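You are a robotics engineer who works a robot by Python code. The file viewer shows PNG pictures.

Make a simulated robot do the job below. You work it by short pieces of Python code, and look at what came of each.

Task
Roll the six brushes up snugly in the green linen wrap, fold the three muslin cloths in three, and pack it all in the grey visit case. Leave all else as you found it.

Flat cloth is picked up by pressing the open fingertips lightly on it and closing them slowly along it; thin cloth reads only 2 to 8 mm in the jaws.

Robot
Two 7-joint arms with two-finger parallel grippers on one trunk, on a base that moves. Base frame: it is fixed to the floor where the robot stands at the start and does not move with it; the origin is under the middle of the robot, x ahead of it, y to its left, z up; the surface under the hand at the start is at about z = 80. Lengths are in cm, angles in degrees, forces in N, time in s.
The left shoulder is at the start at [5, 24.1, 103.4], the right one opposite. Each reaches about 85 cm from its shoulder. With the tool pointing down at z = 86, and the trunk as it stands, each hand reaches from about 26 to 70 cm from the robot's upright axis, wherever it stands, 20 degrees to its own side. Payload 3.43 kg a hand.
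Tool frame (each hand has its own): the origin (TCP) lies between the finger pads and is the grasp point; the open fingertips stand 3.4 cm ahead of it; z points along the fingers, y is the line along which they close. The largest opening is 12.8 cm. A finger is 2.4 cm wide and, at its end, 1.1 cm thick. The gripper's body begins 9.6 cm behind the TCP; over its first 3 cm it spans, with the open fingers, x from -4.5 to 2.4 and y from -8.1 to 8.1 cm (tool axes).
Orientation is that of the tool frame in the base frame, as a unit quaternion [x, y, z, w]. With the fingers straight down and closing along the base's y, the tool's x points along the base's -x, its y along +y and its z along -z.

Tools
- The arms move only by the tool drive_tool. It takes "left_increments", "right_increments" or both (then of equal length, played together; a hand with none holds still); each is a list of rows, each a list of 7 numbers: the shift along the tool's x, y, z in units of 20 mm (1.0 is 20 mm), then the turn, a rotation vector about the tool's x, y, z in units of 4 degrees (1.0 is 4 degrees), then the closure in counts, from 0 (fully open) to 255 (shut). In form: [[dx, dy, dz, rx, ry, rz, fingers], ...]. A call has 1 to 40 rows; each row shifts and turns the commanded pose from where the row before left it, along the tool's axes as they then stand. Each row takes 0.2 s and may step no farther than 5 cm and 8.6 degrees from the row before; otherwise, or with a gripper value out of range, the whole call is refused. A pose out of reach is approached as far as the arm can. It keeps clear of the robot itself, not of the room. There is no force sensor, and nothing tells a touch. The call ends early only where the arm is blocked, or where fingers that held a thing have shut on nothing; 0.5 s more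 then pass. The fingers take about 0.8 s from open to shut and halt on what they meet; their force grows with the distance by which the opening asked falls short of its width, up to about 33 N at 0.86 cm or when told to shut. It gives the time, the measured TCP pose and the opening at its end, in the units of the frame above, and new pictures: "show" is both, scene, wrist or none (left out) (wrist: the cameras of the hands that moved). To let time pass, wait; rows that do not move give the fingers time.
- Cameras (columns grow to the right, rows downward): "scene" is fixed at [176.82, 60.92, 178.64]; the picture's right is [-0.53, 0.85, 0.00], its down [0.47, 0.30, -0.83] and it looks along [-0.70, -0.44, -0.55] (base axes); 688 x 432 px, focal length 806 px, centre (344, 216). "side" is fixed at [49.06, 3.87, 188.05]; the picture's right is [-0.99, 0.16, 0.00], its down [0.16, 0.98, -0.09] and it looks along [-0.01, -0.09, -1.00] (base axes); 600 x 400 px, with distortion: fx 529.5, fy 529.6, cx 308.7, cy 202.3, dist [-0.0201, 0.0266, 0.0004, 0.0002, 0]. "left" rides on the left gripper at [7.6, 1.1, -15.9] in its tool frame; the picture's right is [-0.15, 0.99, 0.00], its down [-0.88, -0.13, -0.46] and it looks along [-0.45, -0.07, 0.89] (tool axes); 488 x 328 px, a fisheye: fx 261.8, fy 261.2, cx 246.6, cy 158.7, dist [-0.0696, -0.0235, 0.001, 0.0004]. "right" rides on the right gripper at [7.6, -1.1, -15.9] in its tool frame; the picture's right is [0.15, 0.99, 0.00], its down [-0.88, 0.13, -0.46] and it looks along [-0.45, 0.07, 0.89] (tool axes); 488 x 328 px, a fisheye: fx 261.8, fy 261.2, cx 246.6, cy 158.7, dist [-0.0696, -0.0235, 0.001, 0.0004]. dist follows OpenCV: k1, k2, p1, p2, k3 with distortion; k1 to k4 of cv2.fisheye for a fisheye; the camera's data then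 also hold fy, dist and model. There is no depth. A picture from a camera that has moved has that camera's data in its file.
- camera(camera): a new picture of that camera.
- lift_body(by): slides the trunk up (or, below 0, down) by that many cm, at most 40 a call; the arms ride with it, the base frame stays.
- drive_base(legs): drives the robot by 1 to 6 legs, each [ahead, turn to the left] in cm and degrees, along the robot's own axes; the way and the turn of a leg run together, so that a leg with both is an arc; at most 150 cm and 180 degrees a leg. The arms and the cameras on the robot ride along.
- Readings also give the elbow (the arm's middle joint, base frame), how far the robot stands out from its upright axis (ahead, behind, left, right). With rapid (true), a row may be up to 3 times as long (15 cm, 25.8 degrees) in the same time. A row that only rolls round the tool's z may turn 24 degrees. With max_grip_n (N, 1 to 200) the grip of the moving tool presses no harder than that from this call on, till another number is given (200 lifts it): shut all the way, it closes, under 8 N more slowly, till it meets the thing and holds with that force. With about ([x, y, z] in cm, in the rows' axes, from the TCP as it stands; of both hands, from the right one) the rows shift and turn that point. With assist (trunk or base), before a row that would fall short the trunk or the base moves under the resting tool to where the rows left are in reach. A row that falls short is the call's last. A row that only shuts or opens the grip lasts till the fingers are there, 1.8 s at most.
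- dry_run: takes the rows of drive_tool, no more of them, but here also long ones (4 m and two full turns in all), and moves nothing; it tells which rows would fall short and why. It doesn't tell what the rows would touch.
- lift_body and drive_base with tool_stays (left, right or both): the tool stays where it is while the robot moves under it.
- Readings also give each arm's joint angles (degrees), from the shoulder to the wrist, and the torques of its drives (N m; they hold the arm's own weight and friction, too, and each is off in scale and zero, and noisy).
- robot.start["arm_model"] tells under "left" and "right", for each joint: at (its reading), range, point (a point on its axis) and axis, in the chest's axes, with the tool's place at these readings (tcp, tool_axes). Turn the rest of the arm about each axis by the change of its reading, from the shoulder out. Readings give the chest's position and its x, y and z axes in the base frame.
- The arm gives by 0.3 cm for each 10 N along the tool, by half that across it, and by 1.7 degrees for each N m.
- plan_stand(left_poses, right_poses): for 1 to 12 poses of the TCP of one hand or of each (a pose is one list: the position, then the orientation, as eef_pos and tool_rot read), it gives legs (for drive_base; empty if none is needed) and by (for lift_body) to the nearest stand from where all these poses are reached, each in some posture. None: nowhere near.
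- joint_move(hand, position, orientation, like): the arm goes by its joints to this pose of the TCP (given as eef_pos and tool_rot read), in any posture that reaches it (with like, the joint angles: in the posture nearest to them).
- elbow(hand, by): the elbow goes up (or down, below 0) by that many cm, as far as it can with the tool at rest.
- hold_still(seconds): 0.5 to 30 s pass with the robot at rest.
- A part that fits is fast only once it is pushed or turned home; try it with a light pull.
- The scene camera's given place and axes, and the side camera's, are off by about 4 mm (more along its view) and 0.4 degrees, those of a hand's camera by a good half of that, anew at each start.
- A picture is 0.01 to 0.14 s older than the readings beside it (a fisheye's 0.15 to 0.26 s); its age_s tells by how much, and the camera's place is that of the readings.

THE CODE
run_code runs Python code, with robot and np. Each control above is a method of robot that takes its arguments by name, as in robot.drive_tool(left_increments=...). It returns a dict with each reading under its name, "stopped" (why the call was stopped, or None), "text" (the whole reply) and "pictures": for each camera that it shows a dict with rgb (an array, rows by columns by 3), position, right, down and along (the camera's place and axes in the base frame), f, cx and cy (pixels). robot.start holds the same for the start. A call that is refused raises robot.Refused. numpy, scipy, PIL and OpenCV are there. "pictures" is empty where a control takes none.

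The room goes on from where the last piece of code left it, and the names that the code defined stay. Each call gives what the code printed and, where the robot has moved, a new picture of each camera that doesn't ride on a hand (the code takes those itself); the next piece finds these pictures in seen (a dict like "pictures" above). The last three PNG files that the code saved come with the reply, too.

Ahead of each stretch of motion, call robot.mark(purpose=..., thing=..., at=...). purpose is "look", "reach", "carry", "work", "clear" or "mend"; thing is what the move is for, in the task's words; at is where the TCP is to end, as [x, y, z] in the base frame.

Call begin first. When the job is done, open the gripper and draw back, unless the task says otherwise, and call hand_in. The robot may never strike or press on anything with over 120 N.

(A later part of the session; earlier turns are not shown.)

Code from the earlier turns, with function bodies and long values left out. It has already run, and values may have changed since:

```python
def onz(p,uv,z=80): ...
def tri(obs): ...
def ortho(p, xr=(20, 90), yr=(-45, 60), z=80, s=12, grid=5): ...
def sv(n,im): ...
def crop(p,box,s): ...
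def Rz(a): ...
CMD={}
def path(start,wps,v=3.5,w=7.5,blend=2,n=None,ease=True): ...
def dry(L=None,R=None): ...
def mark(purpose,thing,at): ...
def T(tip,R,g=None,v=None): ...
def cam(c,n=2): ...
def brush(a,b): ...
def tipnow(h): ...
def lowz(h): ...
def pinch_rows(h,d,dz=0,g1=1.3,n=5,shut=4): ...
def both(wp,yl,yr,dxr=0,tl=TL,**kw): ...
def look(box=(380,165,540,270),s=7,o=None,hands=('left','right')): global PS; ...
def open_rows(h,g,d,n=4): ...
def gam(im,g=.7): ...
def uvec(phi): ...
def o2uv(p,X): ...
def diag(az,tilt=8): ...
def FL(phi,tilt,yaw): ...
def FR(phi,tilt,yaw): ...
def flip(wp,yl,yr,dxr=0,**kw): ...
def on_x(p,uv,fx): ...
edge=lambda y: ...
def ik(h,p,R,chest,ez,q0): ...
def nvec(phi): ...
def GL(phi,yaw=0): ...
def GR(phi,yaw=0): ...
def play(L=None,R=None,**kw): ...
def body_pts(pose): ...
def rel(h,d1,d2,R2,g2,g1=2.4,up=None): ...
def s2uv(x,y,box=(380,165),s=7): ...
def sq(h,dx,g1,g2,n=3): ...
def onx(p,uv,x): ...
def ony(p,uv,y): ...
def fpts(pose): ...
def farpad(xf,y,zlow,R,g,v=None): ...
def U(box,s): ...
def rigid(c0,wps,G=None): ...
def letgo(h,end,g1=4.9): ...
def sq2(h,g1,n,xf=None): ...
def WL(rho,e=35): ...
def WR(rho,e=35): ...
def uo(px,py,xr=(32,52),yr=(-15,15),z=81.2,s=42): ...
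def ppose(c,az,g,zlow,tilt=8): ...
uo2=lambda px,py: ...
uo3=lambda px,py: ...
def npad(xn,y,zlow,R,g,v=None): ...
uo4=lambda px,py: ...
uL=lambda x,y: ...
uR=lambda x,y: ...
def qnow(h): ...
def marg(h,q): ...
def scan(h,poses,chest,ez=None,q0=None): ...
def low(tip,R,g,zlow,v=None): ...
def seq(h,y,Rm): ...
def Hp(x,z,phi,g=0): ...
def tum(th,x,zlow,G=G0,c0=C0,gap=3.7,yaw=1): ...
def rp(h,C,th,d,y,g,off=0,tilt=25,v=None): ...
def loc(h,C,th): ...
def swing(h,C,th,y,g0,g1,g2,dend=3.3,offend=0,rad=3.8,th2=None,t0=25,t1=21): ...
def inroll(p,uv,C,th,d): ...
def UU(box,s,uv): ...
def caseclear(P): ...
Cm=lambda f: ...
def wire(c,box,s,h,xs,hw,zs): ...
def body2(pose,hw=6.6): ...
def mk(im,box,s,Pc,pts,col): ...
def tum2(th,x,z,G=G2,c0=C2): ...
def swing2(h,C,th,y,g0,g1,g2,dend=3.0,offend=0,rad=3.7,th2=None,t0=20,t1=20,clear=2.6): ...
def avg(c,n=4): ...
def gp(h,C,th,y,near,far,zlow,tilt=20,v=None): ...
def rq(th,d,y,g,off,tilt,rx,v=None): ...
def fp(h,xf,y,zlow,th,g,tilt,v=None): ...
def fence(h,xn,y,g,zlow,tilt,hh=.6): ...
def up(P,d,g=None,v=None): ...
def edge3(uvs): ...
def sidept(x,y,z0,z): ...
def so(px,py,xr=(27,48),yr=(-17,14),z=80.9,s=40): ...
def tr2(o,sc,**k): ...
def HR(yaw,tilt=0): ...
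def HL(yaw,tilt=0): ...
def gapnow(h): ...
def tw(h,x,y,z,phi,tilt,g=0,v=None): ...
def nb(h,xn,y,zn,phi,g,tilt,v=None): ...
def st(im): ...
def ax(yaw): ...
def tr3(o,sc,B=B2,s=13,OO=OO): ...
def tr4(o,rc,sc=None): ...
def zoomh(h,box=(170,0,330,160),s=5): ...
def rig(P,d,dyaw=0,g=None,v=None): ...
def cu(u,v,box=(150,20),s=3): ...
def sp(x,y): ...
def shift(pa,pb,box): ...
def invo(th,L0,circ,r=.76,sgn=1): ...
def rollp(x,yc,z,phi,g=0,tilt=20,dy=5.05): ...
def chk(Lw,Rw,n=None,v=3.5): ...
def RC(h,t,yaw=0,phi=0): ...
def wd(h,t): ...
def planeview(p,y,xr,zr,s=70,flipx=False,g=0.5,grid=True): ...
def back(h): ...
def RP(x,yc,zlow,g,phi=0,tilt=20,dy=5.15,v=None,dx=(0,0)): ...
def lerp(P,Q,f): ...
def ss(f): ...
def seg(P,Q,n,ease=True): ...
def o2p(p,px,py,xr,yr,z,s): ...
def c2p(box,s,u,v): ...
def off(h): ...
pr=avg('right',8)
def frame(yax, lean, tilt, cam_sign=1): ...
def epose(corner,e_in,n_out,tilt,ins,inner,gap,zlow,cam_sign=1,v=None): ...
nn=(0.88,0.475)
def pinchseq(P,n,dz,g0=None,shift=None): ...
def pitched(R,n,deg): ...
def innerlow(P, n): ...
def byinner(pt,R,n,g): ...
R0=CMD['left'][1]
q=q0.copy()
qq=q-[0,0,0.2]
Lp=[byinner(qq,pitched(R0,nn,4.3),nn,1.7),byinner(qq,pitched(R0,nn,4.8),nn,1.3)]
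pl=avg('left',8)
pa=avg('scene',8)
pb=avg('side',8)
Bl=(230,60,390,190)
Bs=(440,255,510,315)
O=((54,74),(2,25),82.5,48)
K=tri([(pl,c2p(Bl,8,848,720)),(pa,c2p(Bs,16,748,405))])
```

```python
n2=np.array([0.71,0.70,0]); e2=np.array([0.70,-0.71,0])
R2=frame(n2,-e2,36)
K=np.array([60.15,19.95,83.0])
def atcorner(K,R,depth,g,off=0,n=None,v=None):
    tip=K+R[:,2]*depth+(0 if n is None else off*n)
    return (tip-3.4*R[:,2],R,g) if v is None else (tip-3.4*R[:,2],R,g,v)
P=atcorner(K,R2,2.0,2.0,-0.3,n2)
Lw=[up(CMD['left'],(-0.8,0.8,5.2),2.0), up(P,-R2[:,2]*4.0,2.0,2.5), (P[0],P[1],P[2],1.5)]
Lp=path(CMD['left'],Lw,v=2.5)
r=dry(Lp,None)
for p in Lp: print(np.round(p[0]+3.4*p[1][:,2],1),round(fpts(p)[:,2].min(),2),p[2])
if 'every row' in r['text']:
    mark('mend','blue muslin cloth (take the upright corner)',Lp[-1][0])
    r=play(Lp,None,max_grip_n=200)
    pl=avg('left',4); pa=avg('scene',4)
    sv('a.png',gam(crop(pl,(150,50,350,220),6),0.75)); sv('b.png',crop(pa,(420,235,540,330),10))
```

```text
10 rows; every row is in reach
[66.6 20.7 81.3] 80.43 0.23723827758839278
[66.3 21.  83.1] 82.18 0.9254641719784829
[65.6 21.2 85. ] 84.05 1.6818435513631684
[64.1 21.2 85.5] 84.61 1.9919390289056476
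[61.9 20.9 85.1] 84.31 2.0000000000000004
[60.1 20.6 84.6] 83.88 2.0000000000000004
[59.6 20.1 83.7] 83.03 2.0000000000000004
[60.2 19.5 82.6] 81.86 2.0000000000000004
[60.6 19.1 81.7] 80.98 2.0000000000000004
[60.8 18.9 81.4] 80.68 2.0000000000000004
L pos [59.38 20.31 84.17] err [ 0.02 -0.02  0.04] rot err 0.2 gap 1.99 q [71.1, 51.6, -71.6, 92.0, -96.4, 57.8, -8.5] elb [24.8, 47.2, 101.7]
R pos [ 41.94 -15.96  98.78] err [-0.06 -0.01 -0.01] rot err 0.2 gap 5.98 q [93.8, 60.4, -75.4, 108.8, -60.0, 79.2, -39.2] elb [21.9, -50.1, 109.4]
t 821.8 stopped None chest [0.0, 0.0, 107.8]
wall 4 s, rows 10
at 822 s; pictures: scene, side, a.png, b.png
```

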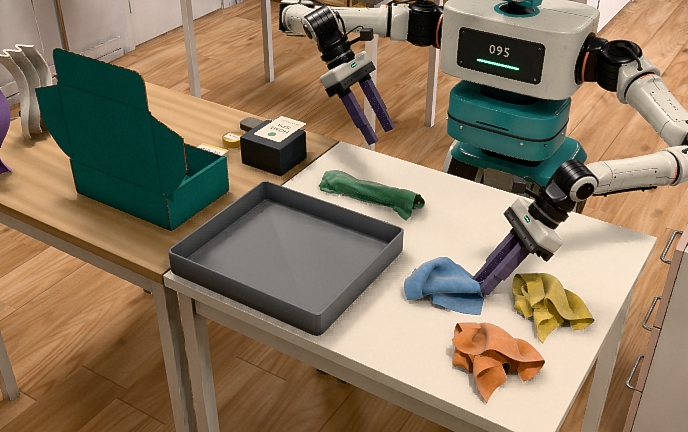

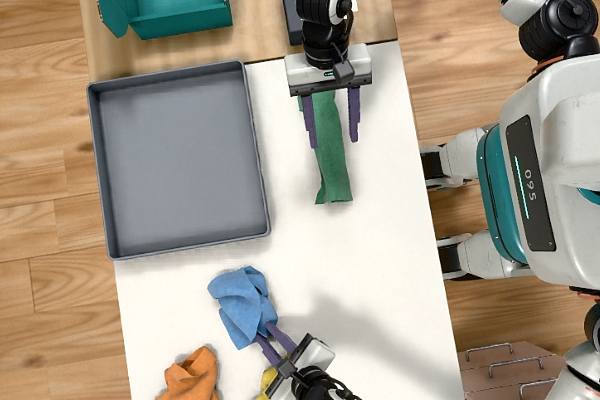

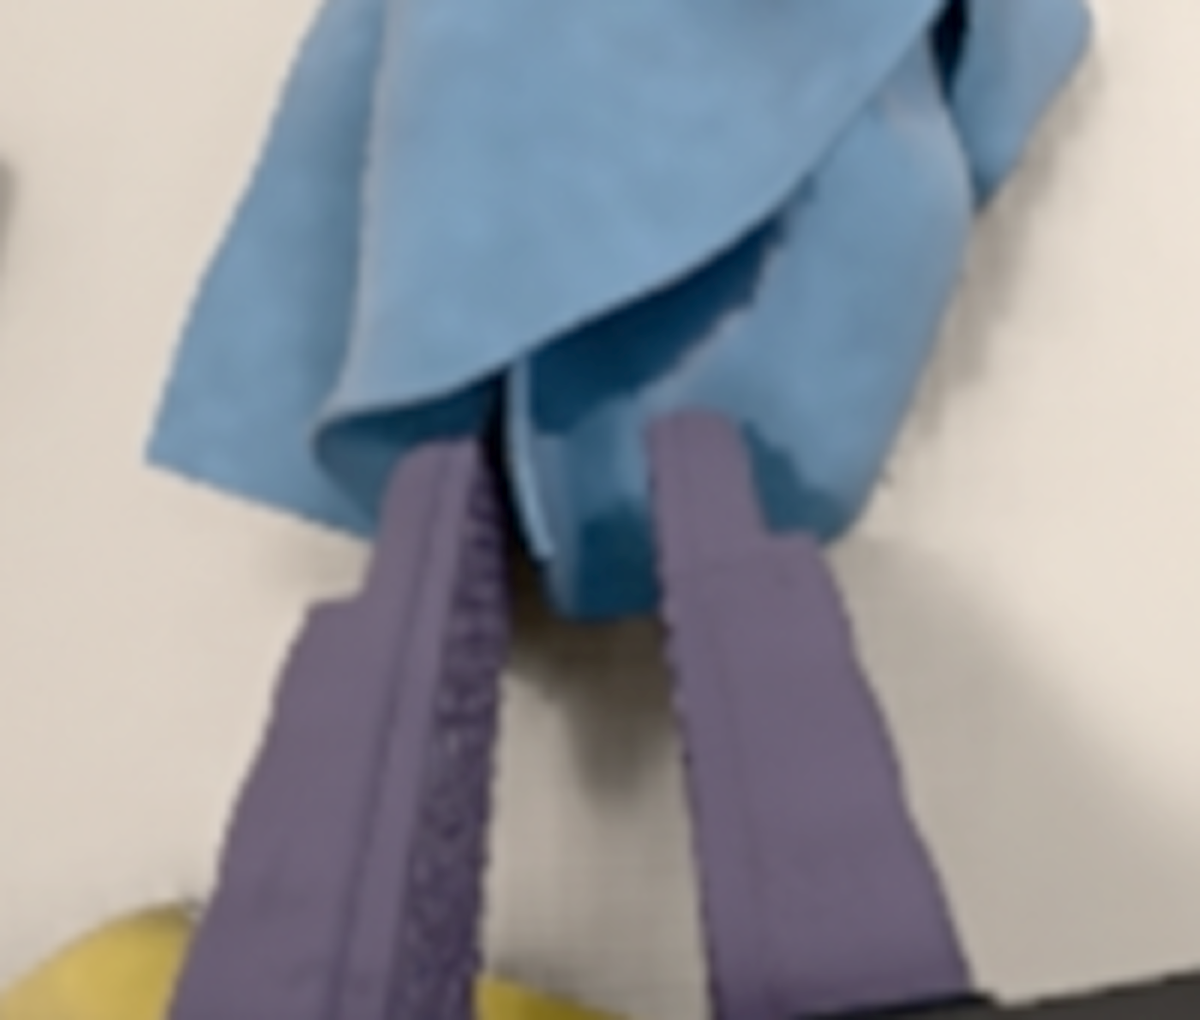

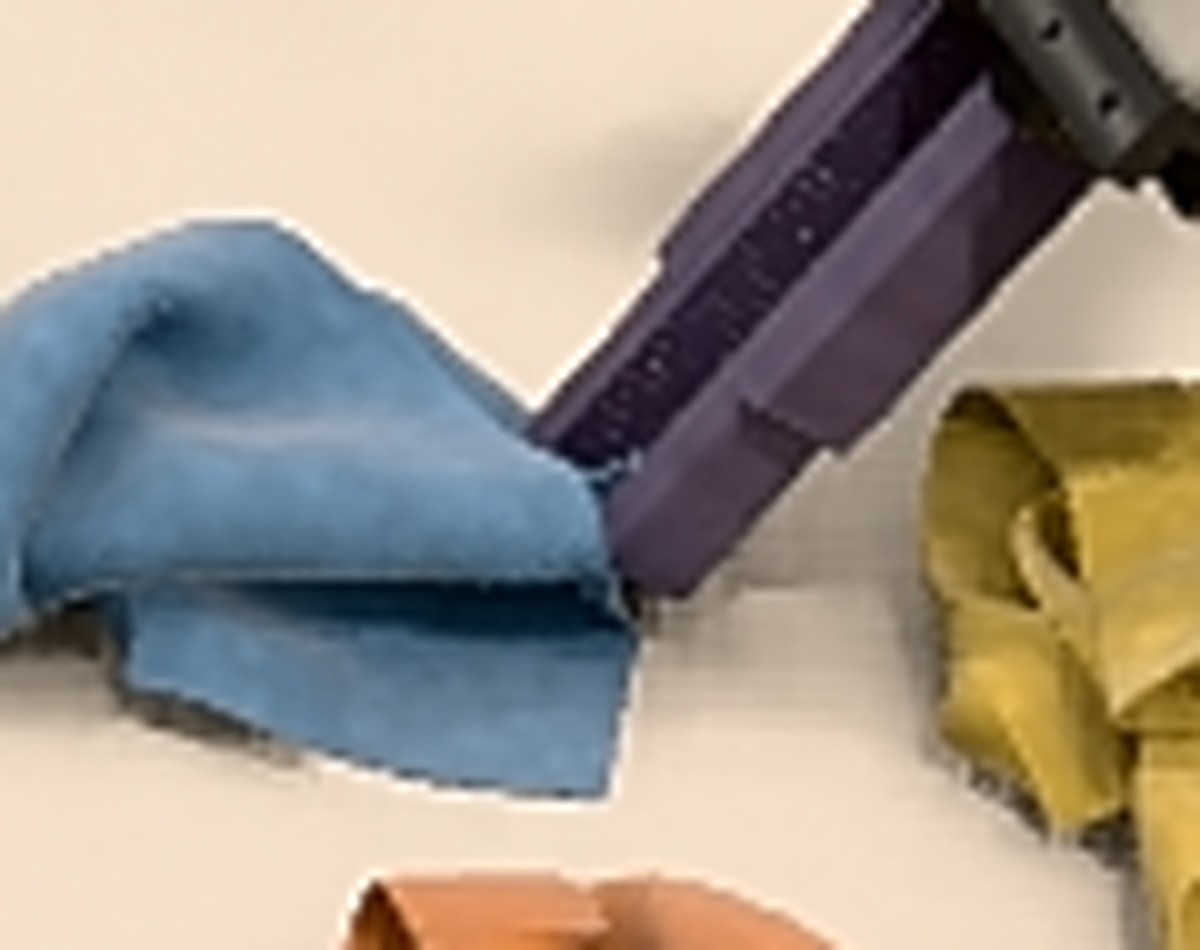

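```python
P=CMD['left']
Lp=[(P[0]+n2*0.05,P[1],1.3),(P[0]+n2*0.1,P[1],0),(P[0]+n2*0.1,P[1],0)]
mark('work','blue muslin cloth (pinch corner)',Lp[-1][0])
r=play(Lp,None,max_grip_n=200)
print(r['left_finger_gap'])
```

```text
L pos [59.47 20.35 84.15] err [ 0.04 -0.05  0.02] rot err 0.2 gap 0.19 q [71.1, 51.5, -71.6, 91.8, -96.4, 57.8, -8.7] elb [24.9, 47.2, 101.7]
R pos [ 41.94 -15.96  98.77] err [-0.06 -0.01 -0.02] rot err 0.2 gap 5.98 q [93.8, 60.4, -75.4, 108.8, -60.0, 79.2, -39.2] elb [21.9, -50.1, 109.4]
t 822.8 stopped None chest [0.0, 0.0, 107.8]
wall 2 s, rows 3
0.19
at 823 s; pictures: scene, side
```

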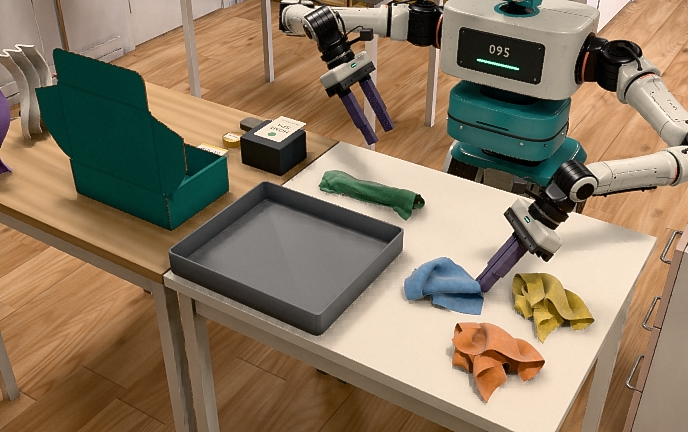

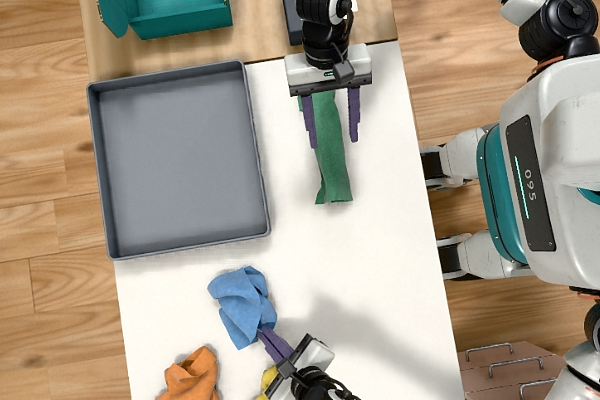

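```python
Lw=[T((57,17,94),frame((0.85,0.5),(-0.5,0.85),30),0,3.5), T((43,17,117),FL(0,20,0),0,3.5)]
Rw=[T((42,-8,96),FR(0,70,0),6.0,1.5)]
Lp=path(CMD['left'],Lw,v=3.5); Rp=path(CMD['right'],Rw,n=len(Lp))
r=dry(Lp,Rp); print(r['text'][:200])
def views(Bs=(400,40,560,290),s=4,h='right'):
    global pa,pb,pl,pr
    pa=avg('scene',4); pb=avg('side',4); pl=avg('left',4); pr=avg('right',4)
    sv('a.png',crop(pa,Bs,s)); sv('b.png',crop(pb,(220,130,460,400),4))
    sv('c.png',np.vstack([np.asarray(crop(pl,(0,0,488,240),2)),np.asarray(crop(pr,(0,0,488,240),2))]))
if 'every row' in r['text']:
    mark('carry','blue muslin cloth (lift to hang)',Lp[-1][0])
    r=play(Lp,Rp)
    views()
```

```text
14 rows; every row is in reach
every row is in reach
L pos [ 42.9   18.19 120.26] err [-0.1   0.03  0.07] rot err 0.3 gap 0.19 q [126.4, 37.8, -79.7, 73.1, -52.5, 112.7, -36.6] elb [25.5, 41.6, 123.3]
R pos [ 41.99 -11.24  97.23] err [-0.01 -0.05  0.07] rot err 0.1 gap 5.98 q [68.6, 66.5, -68.7, 110.0, -36.3, 53.5, -68.4] elb [18.4, -51.8, 103.41]
t 826.0 stopped None chest [-0.01, -0.01, 107.81]
wall 11 s, rows 14
at 830 s; pictures: scene, side, a.png, b.png, c.png
```

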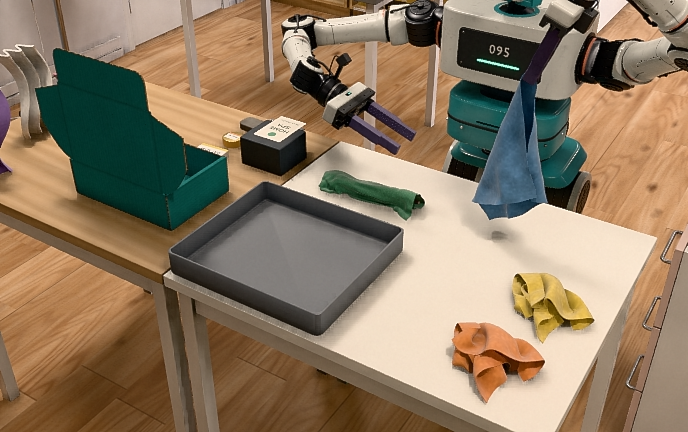

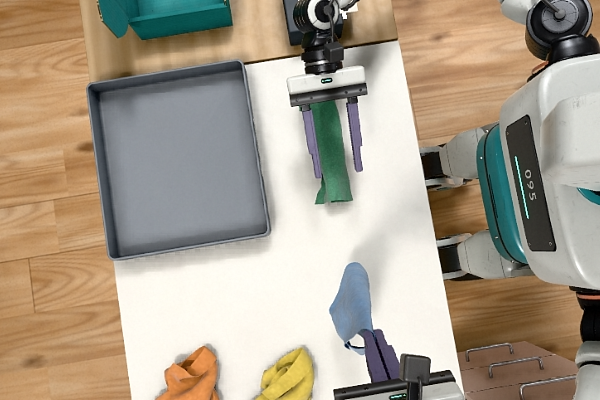

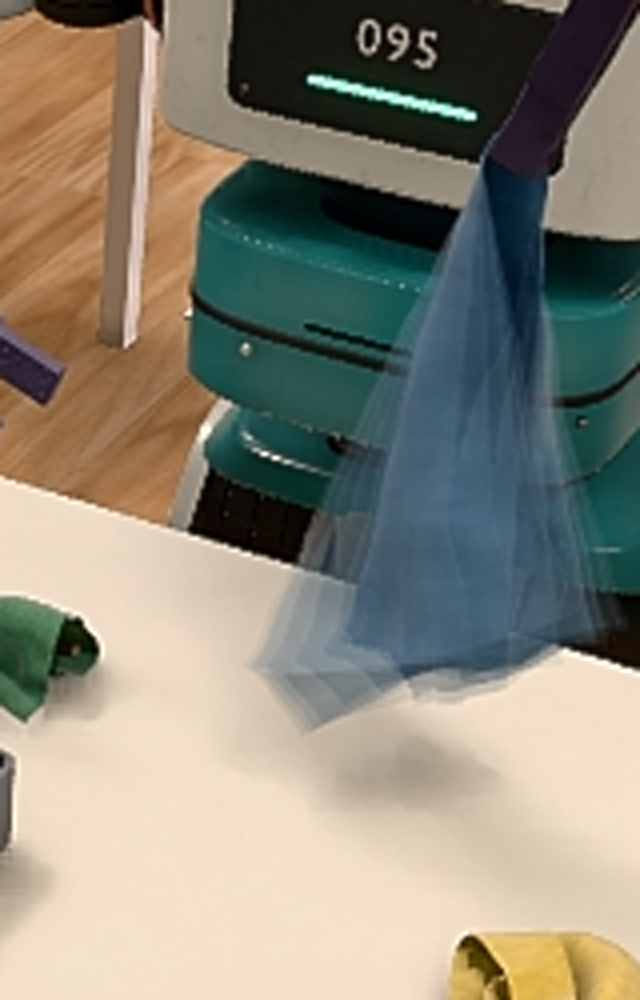

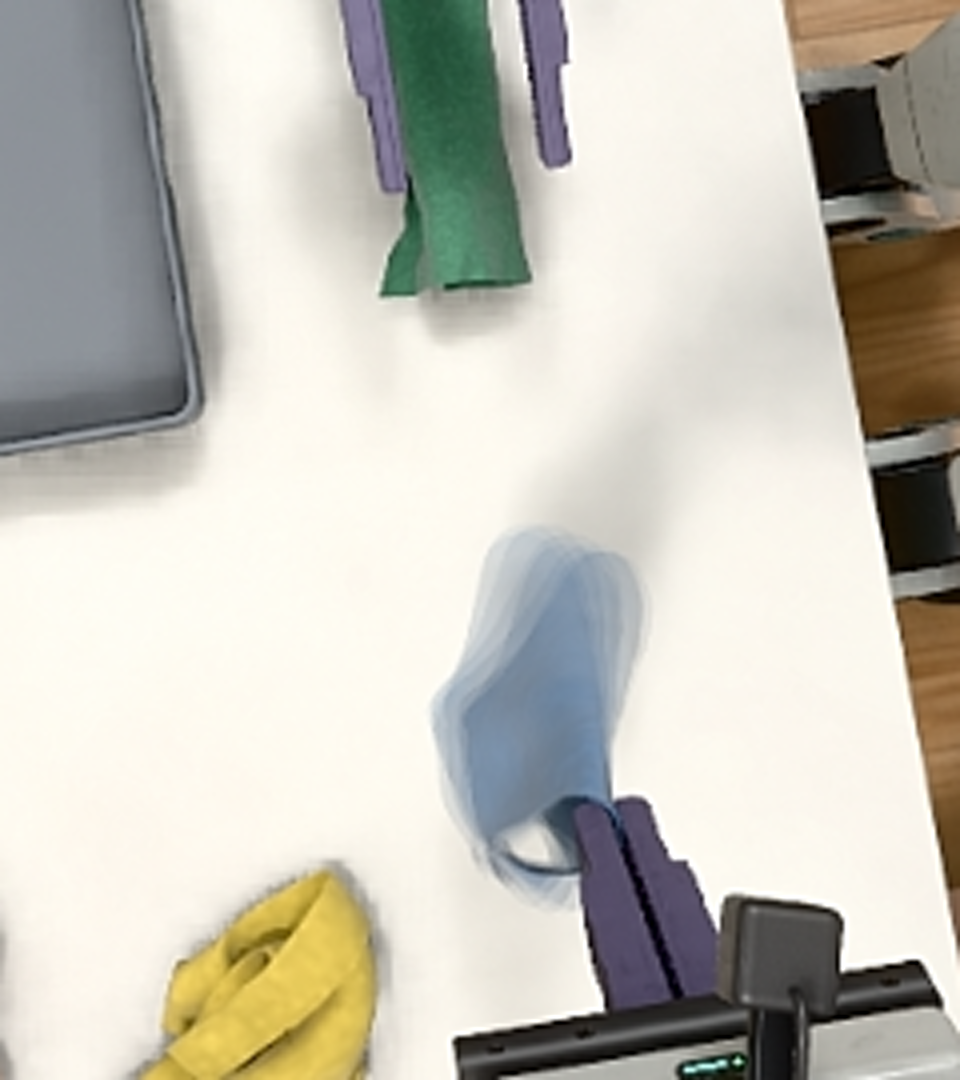

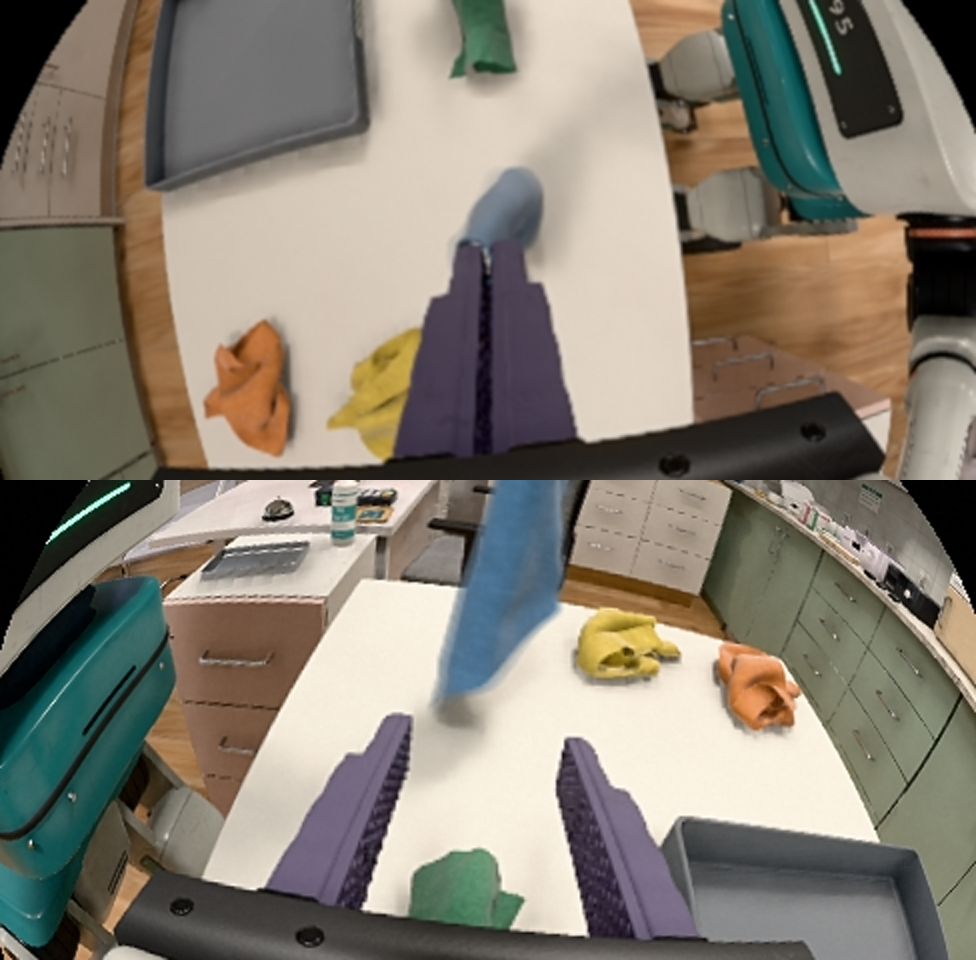

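```python
ST=robot.hold_still(seconds=3)
def views(Bs=(440,60,570,250),s=6,Bb=(300,240,420,380),Br=(180,0,340,140),n=1):
    global pa,pb,pl,pr
    pa=cam('scene',n); pb=cam('side',n); pr=cam('right',n); pl=cam('left',n)
    sv('a.png',gam(crop(pa,Bs,s),0.8)); sv('b.png',crop(pb,Bb,7)); sv('c.png',gam(crop(pr,Br,7),0.8))
views()
```

```text
at 835 s; pictures: scene, side, a.png, b.png, c.png
```

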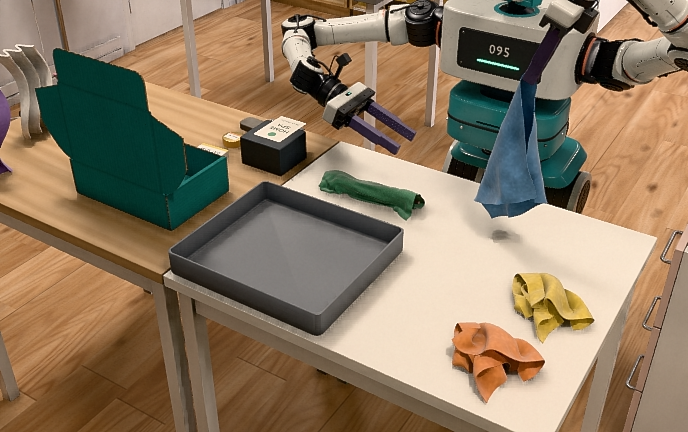

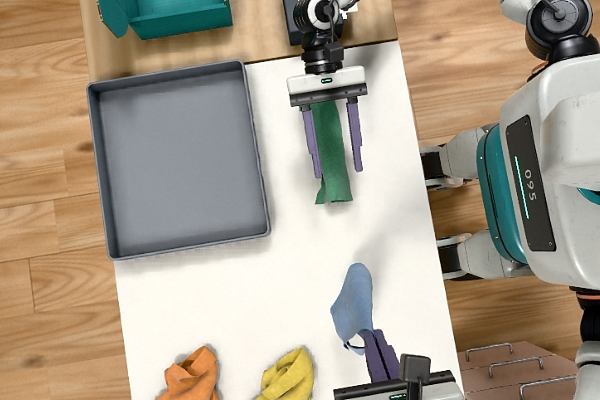

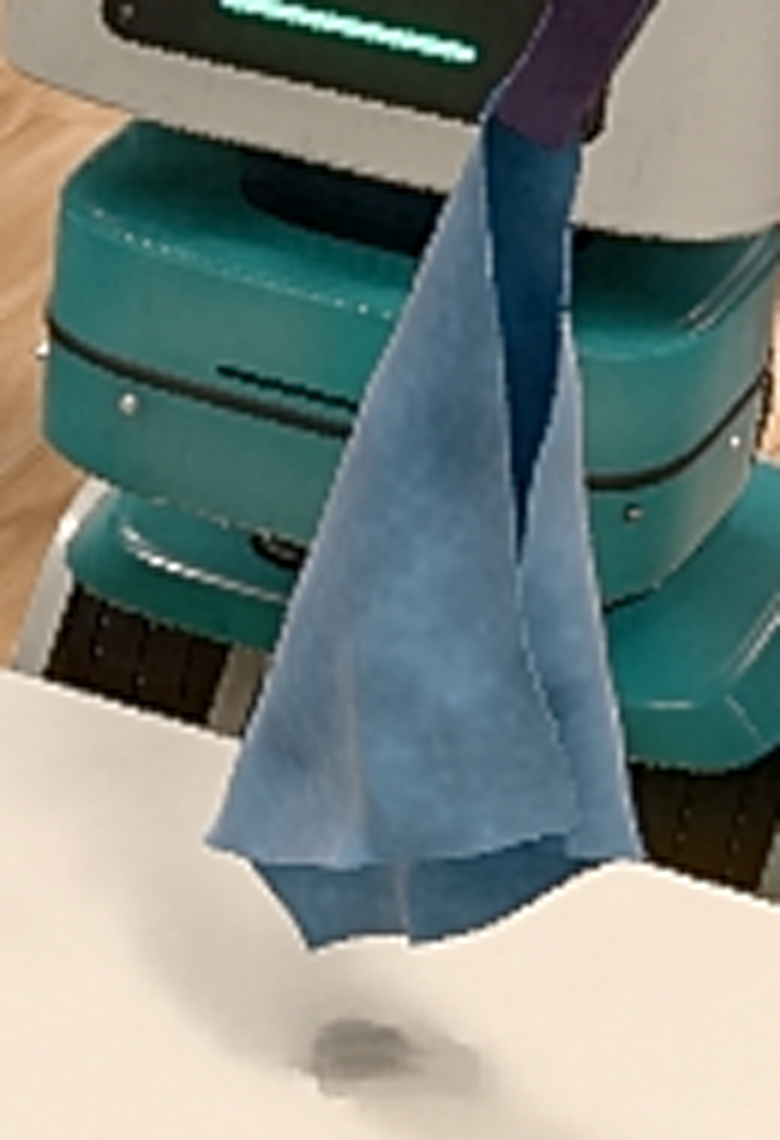

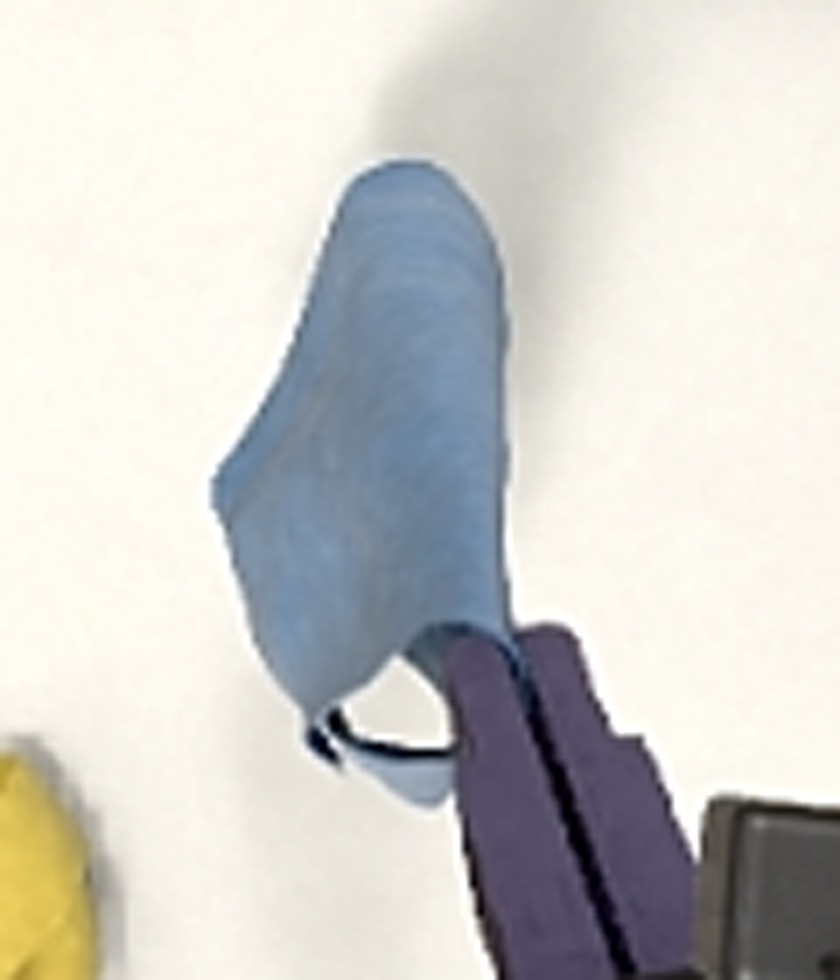

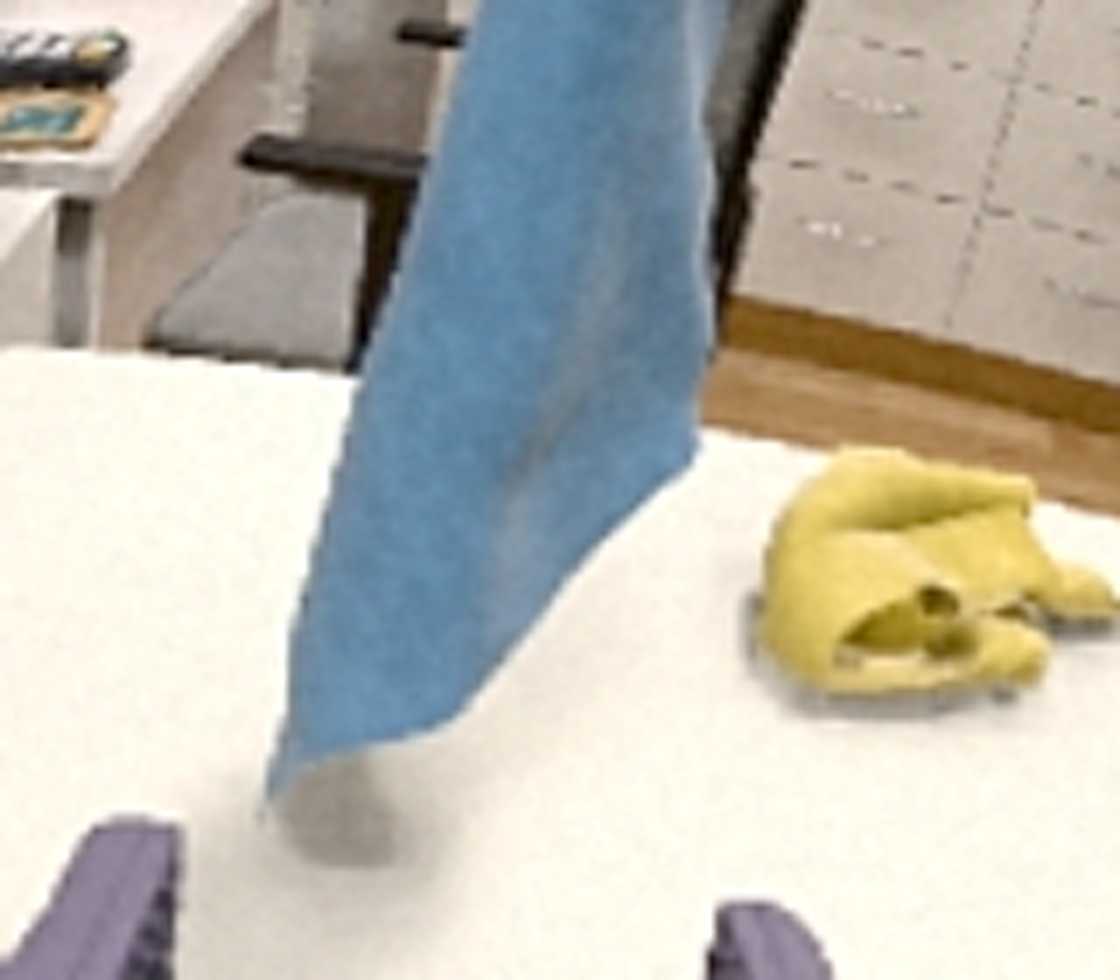

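```python
Bs=(440,60,570,250); Bb=(300,240,420,380); Br=(180,0,340,140)
for nm,a,b in [('corner',(578,835),(320,752)),('corner2',(578,835),(340,770)),('kink',(365,862),(213,490)),('round',(208,843),(405,160)),('leftfold',(642,858),(432,806))]:
    print(nm,tri([(pa,c2p(Bs,6,*a)),(pb,c2p(Bb,7,*b))]))
print('bottom',tri([(pa,c2p(Bs,6,310,948)),(pr,c2p(Br,7,262,820))]), tri([(pa,c2p(Bs,6,410,942)),(pr,c2p(Br,7,262,820))]))
print('corner r',tri([(pa,c2p(Bs,6,578,835)),(pr,c2p(Br,7,715,345))]))
print(tipnow('left'))
for tip in [(40,20,117),(38,14,117),(42,10,117)]:
  for yaw in (-120,-135,-150):
    Lp=path(CMD['left'],[T(((43+tip[0])/2,(17+tip[1])/2,117),Rz(yaw/2)@FL(0,8,0),0),T(tip,Rz(yaw)@FL(0,0,0),0)],w=7.5)
    r=dry(Lp,None); print(tip,yaw,r['text'][:150])
```

```text
corner (array([45.73, 22.46, 94.48]), [0.28, 0.28])
corner2 (array([45.43, 22.69, 94.43]), [0.04, 0.04])
kink (array([47.22, 15.95, 92.03]), [0.31, 0.31])
round (array([40.56,  8.27, 86.55]), [0.09, 0.09])
leftfold (array([43.22, 24.27, 92.88]), [0.04, 0.04])
bottom (array([38.19, 11.58, 81.96]), [0.03, 0.03]) (array([37.23, 14.  , 81.42]), [1.33, 1.33])
corner r (array([47.07, 22.23, 93.64]), [1.66, 1.66])
[ 43.  17. 117.]
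19 rows; every row is in reach
(40, 20, 117) -120 every row is in reach
21 rows; every row is in reach
(40, 20, 117) -135 every row is in reach
23 rows; left hand would fall short: row 20, 21, 22 (row 20: joint 6, 7 at its end (1 is at the shoulder); short by 0.3 cm and 7.0 degrees; another posture of the arm reaches the last pose; with assist the robot looks for a place from which the rows are in reach)
(40, 20, 117) -150 left hand would fall short: row 20, 21, 22 (row 20: joint 6, 7 at its end (1 is at the shoulder); short by 0.3 cm and 7.0 degrees; another posture of 
19 rows; every row is in reach
(38, 14, 117) -120 every row is in reach
21 rows; every row is in reach
(38, 14, 117) -135 every row is in reach
23 rows; left hand would fall short: row 22 (row 22: joint 6, 7 at its end (1 is at the shoulder); short by 0.1 cm and 4.0 degrees; another posture of the arm reaches the last pose; with assist the robot looks for a place from which the rows are in reach)
(38, 14, 117) -150 left hand would fall short: row 22 (row 22: joint 6, 7 at its end (1 is at the shoulder); short by 0.1 cm and 4.0 degrees; another posture of the arm 
19 rows; every row is in reach
(42, 10, 117) -120 every row is in reach
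21 rows; every row is in reach
(42, 10, 117) -135 every row is in reach
23 rows; left hand would fall short: row 21, 22 (row 21: joint 6, 7 at its end (1 is at the shoulder); short by 0.3 cm and 7.0 degrees; another posture of the arm reaches the last pose; with assist the robot looks for a place from which the rows are in reach)
(42, 10, 117) -150 left hand would fall short: row 21, 22 (row 21: joint 6, 7 at its end (1 is at the shoulder); short by 0.3 cm and 7.0 degrees; another posture of the
at 835 s; pictures: scene, side
```

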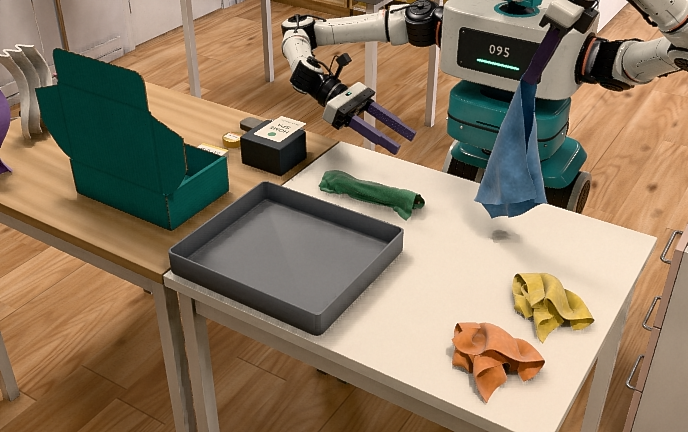

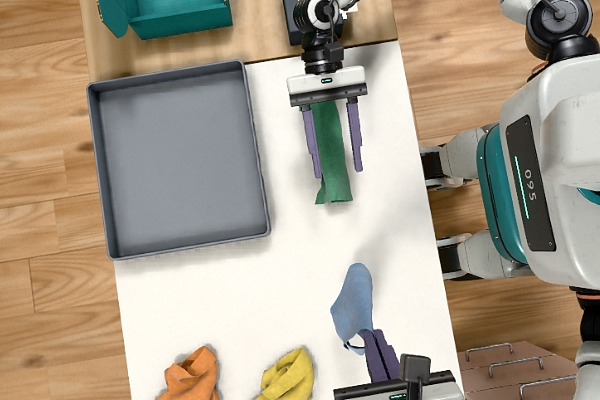

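```python
print(FR(0,80,35))
def lean(az,deg):
    return pitched(np.eye(3),(np.cos(np.radians(az)),np.sin(np.radians(az))),deg)
for az,tl in [(30,85),(35,80),(45,75),(45,85),(55,75)]:
    R_=FR(0,tl,az); K_=np.array([40.1,14.2,94.4])
    Rp=path(CMD['right'],[atcorner(K_,R_,-7,5.0),atcorner(K_,R_,2,5.0)])
    r=dry(None,Rp); print(az,tl,r['text'][:120])
for yaw,ld in ((-135,10),(-145,12),(-145,20)):
    Lp=path(CMD['left'],[T((41,18.5,117),lean(120,15)@Rz(yaw/2)@FL(0,0,0),0),T((38,20,117),lean(150,ld)@Rz(yaw)@FL(0,0,0),0)],w=7.5)
    r=dry(Lp,None); print(yaw,ld,r['text'][:120])
```

```text
[[ 0.57  0.82  0.  ]
 [ 0.14 -0.1   0.98]
 [ 0.81 -0.56 -0.17]]
9 rows; every row is in reach
30 85 every row is in reach
10 rows; every row is in reach
35 80 every row is in reach
11 rows; every row is in reach
45 75 every row is in reach
11 rows; every row is in reach
45 85 every row is in reach
12 rows; every row is in reach
55 75 every row is in reach
21 rows; every row is in reach
-135 10 every row is in reach
22 rows; every row is in reach
-145 12 every row is in reach
22 rows; every row is in reach
-145 20 every row is in reach
at 835 s; pictures: scene, side
```

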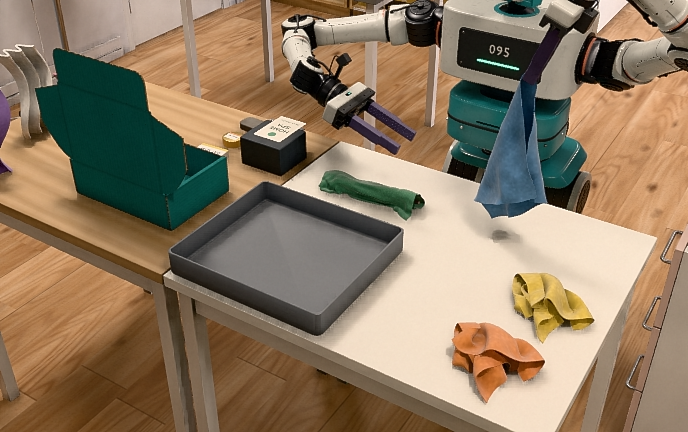

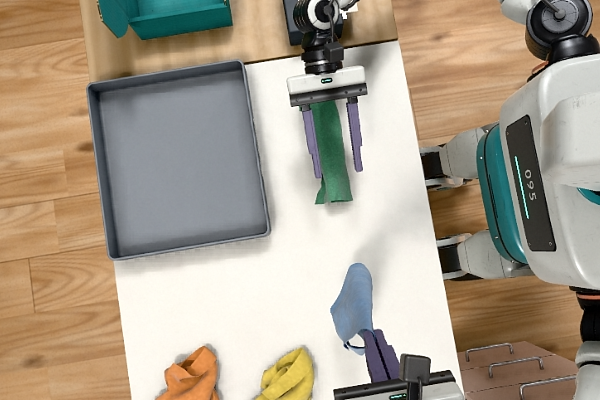

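```python
Lp=path(CMD['left'],[T((41,18.5,117),lean(125,15)@Rz(-72)@FL(0,0,0),0),T((38,20,117),lean(150,12)@Rz(-145)@FL(0,0,0),0)],w=7.5)
R_=FR(0,82,40); K_=np.array([39.1,14.0,94.4])
Rp=path(CMD['right'],[atcorner(K_,R_,-8,4.0)],n=len(Lp))
r=dry(Lp,Rp)
if 'every row' in r['text']:
    mark('reach','blue muslin cloth (second corner)',Rp[-1][0])
    r=play(Lp,Rp)
    ST=robot.hold_still(seconds=2)
    views(Bs=(440,60,590,250),Bb=(320,230,440,380),Br=(150,0,350,170))
```

```text
22 rows; every row is in reach
L pos [ 37.24  20.26 120.2 ] err [-0.15 -0.09 -0.13] rot err 0.4 gap 0.19 q [135.1, 43.3, -80.5, 92.6, -56.6, 114.6, -173.0] elb [21.7, 43.9, 125.0]
R pos [39.13  2.66 96.03] err [ 0.03 -0.05  0.04] rot err 0.2 gap 4.2 q [68.2, 51.1, -80.9, 116.7, -31.8, 26.3, -36.0] elb [24.6, -47.0, 100.4]
t 839.6 stopped None chest [0.0, -0.01, 107.88]
wall 14 s, rows 22
at 842 s; pictures: scene, side, a.png, b.png, c.png
```

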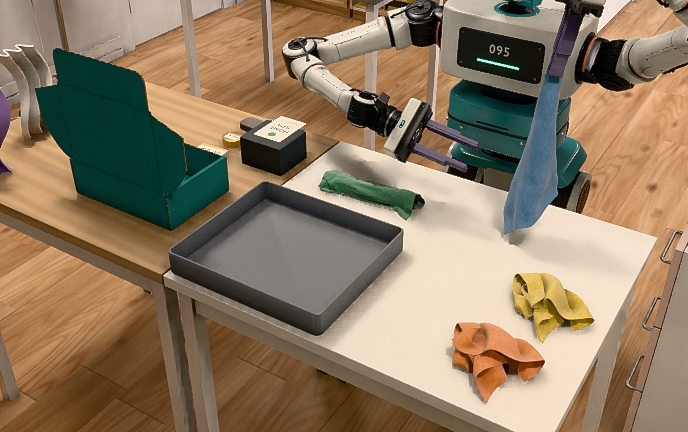

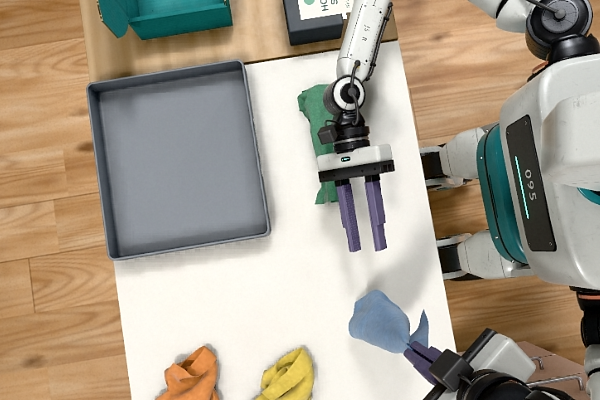

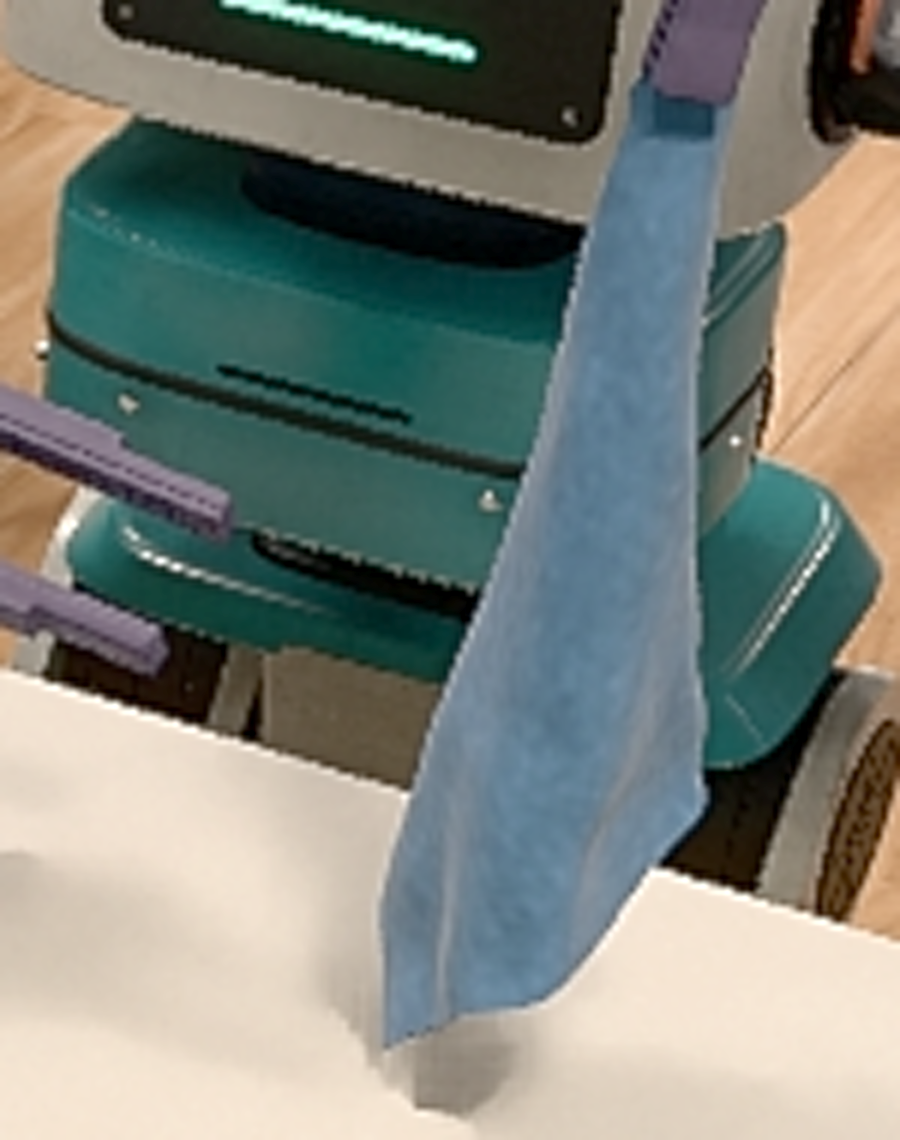

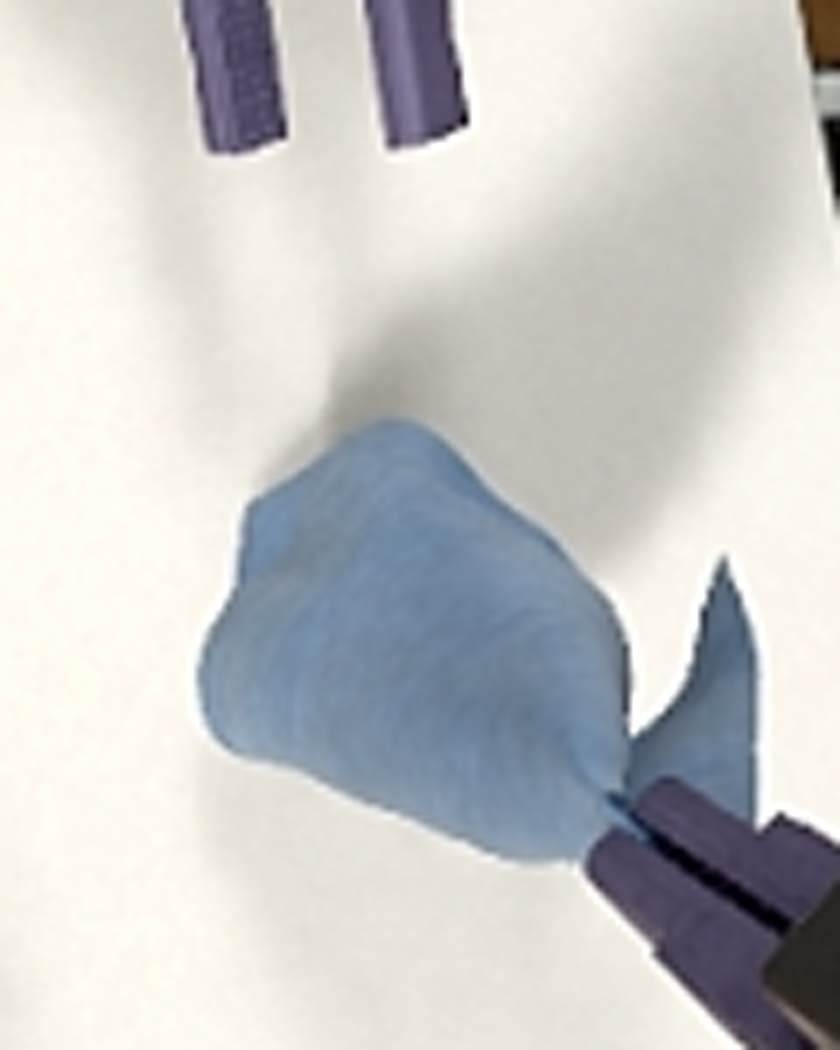

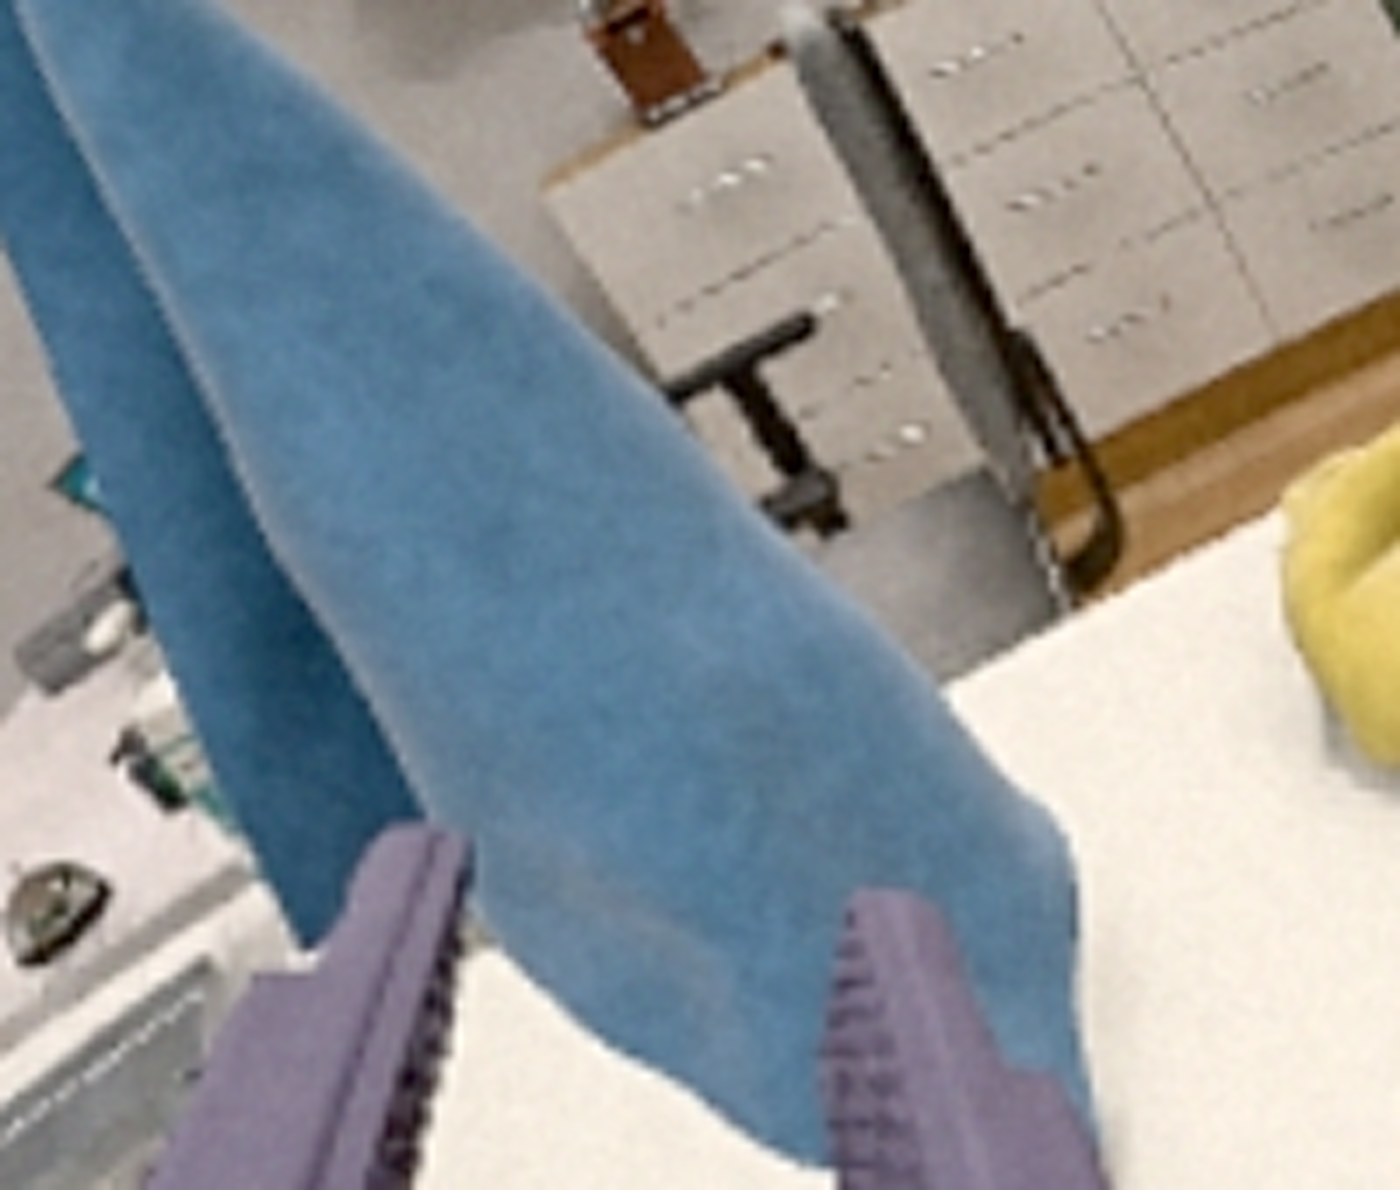

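```python
Bb=(320,230,440,380); Br=(150,0,350,170)
print(tri([(pr,c2p(Br,7,305,948)),(pb,c2p(Bb,7,725,555))]))
ims=[]
for i in range(4):
    p_=cam('side',1); ims.append(np.asarray(crop(p_,(395,295,445,355),7)))
sv('a.png',np.hstack(ims))
pl=cam('left',1); sv('b.png',gam(crop(pl,(100,0,400,240),4),0.8))
```

```text
(array([30.87, 18.11, 93.32]), [0.07, 0.07])
at 842 s; pictures: a.png, b.png
```

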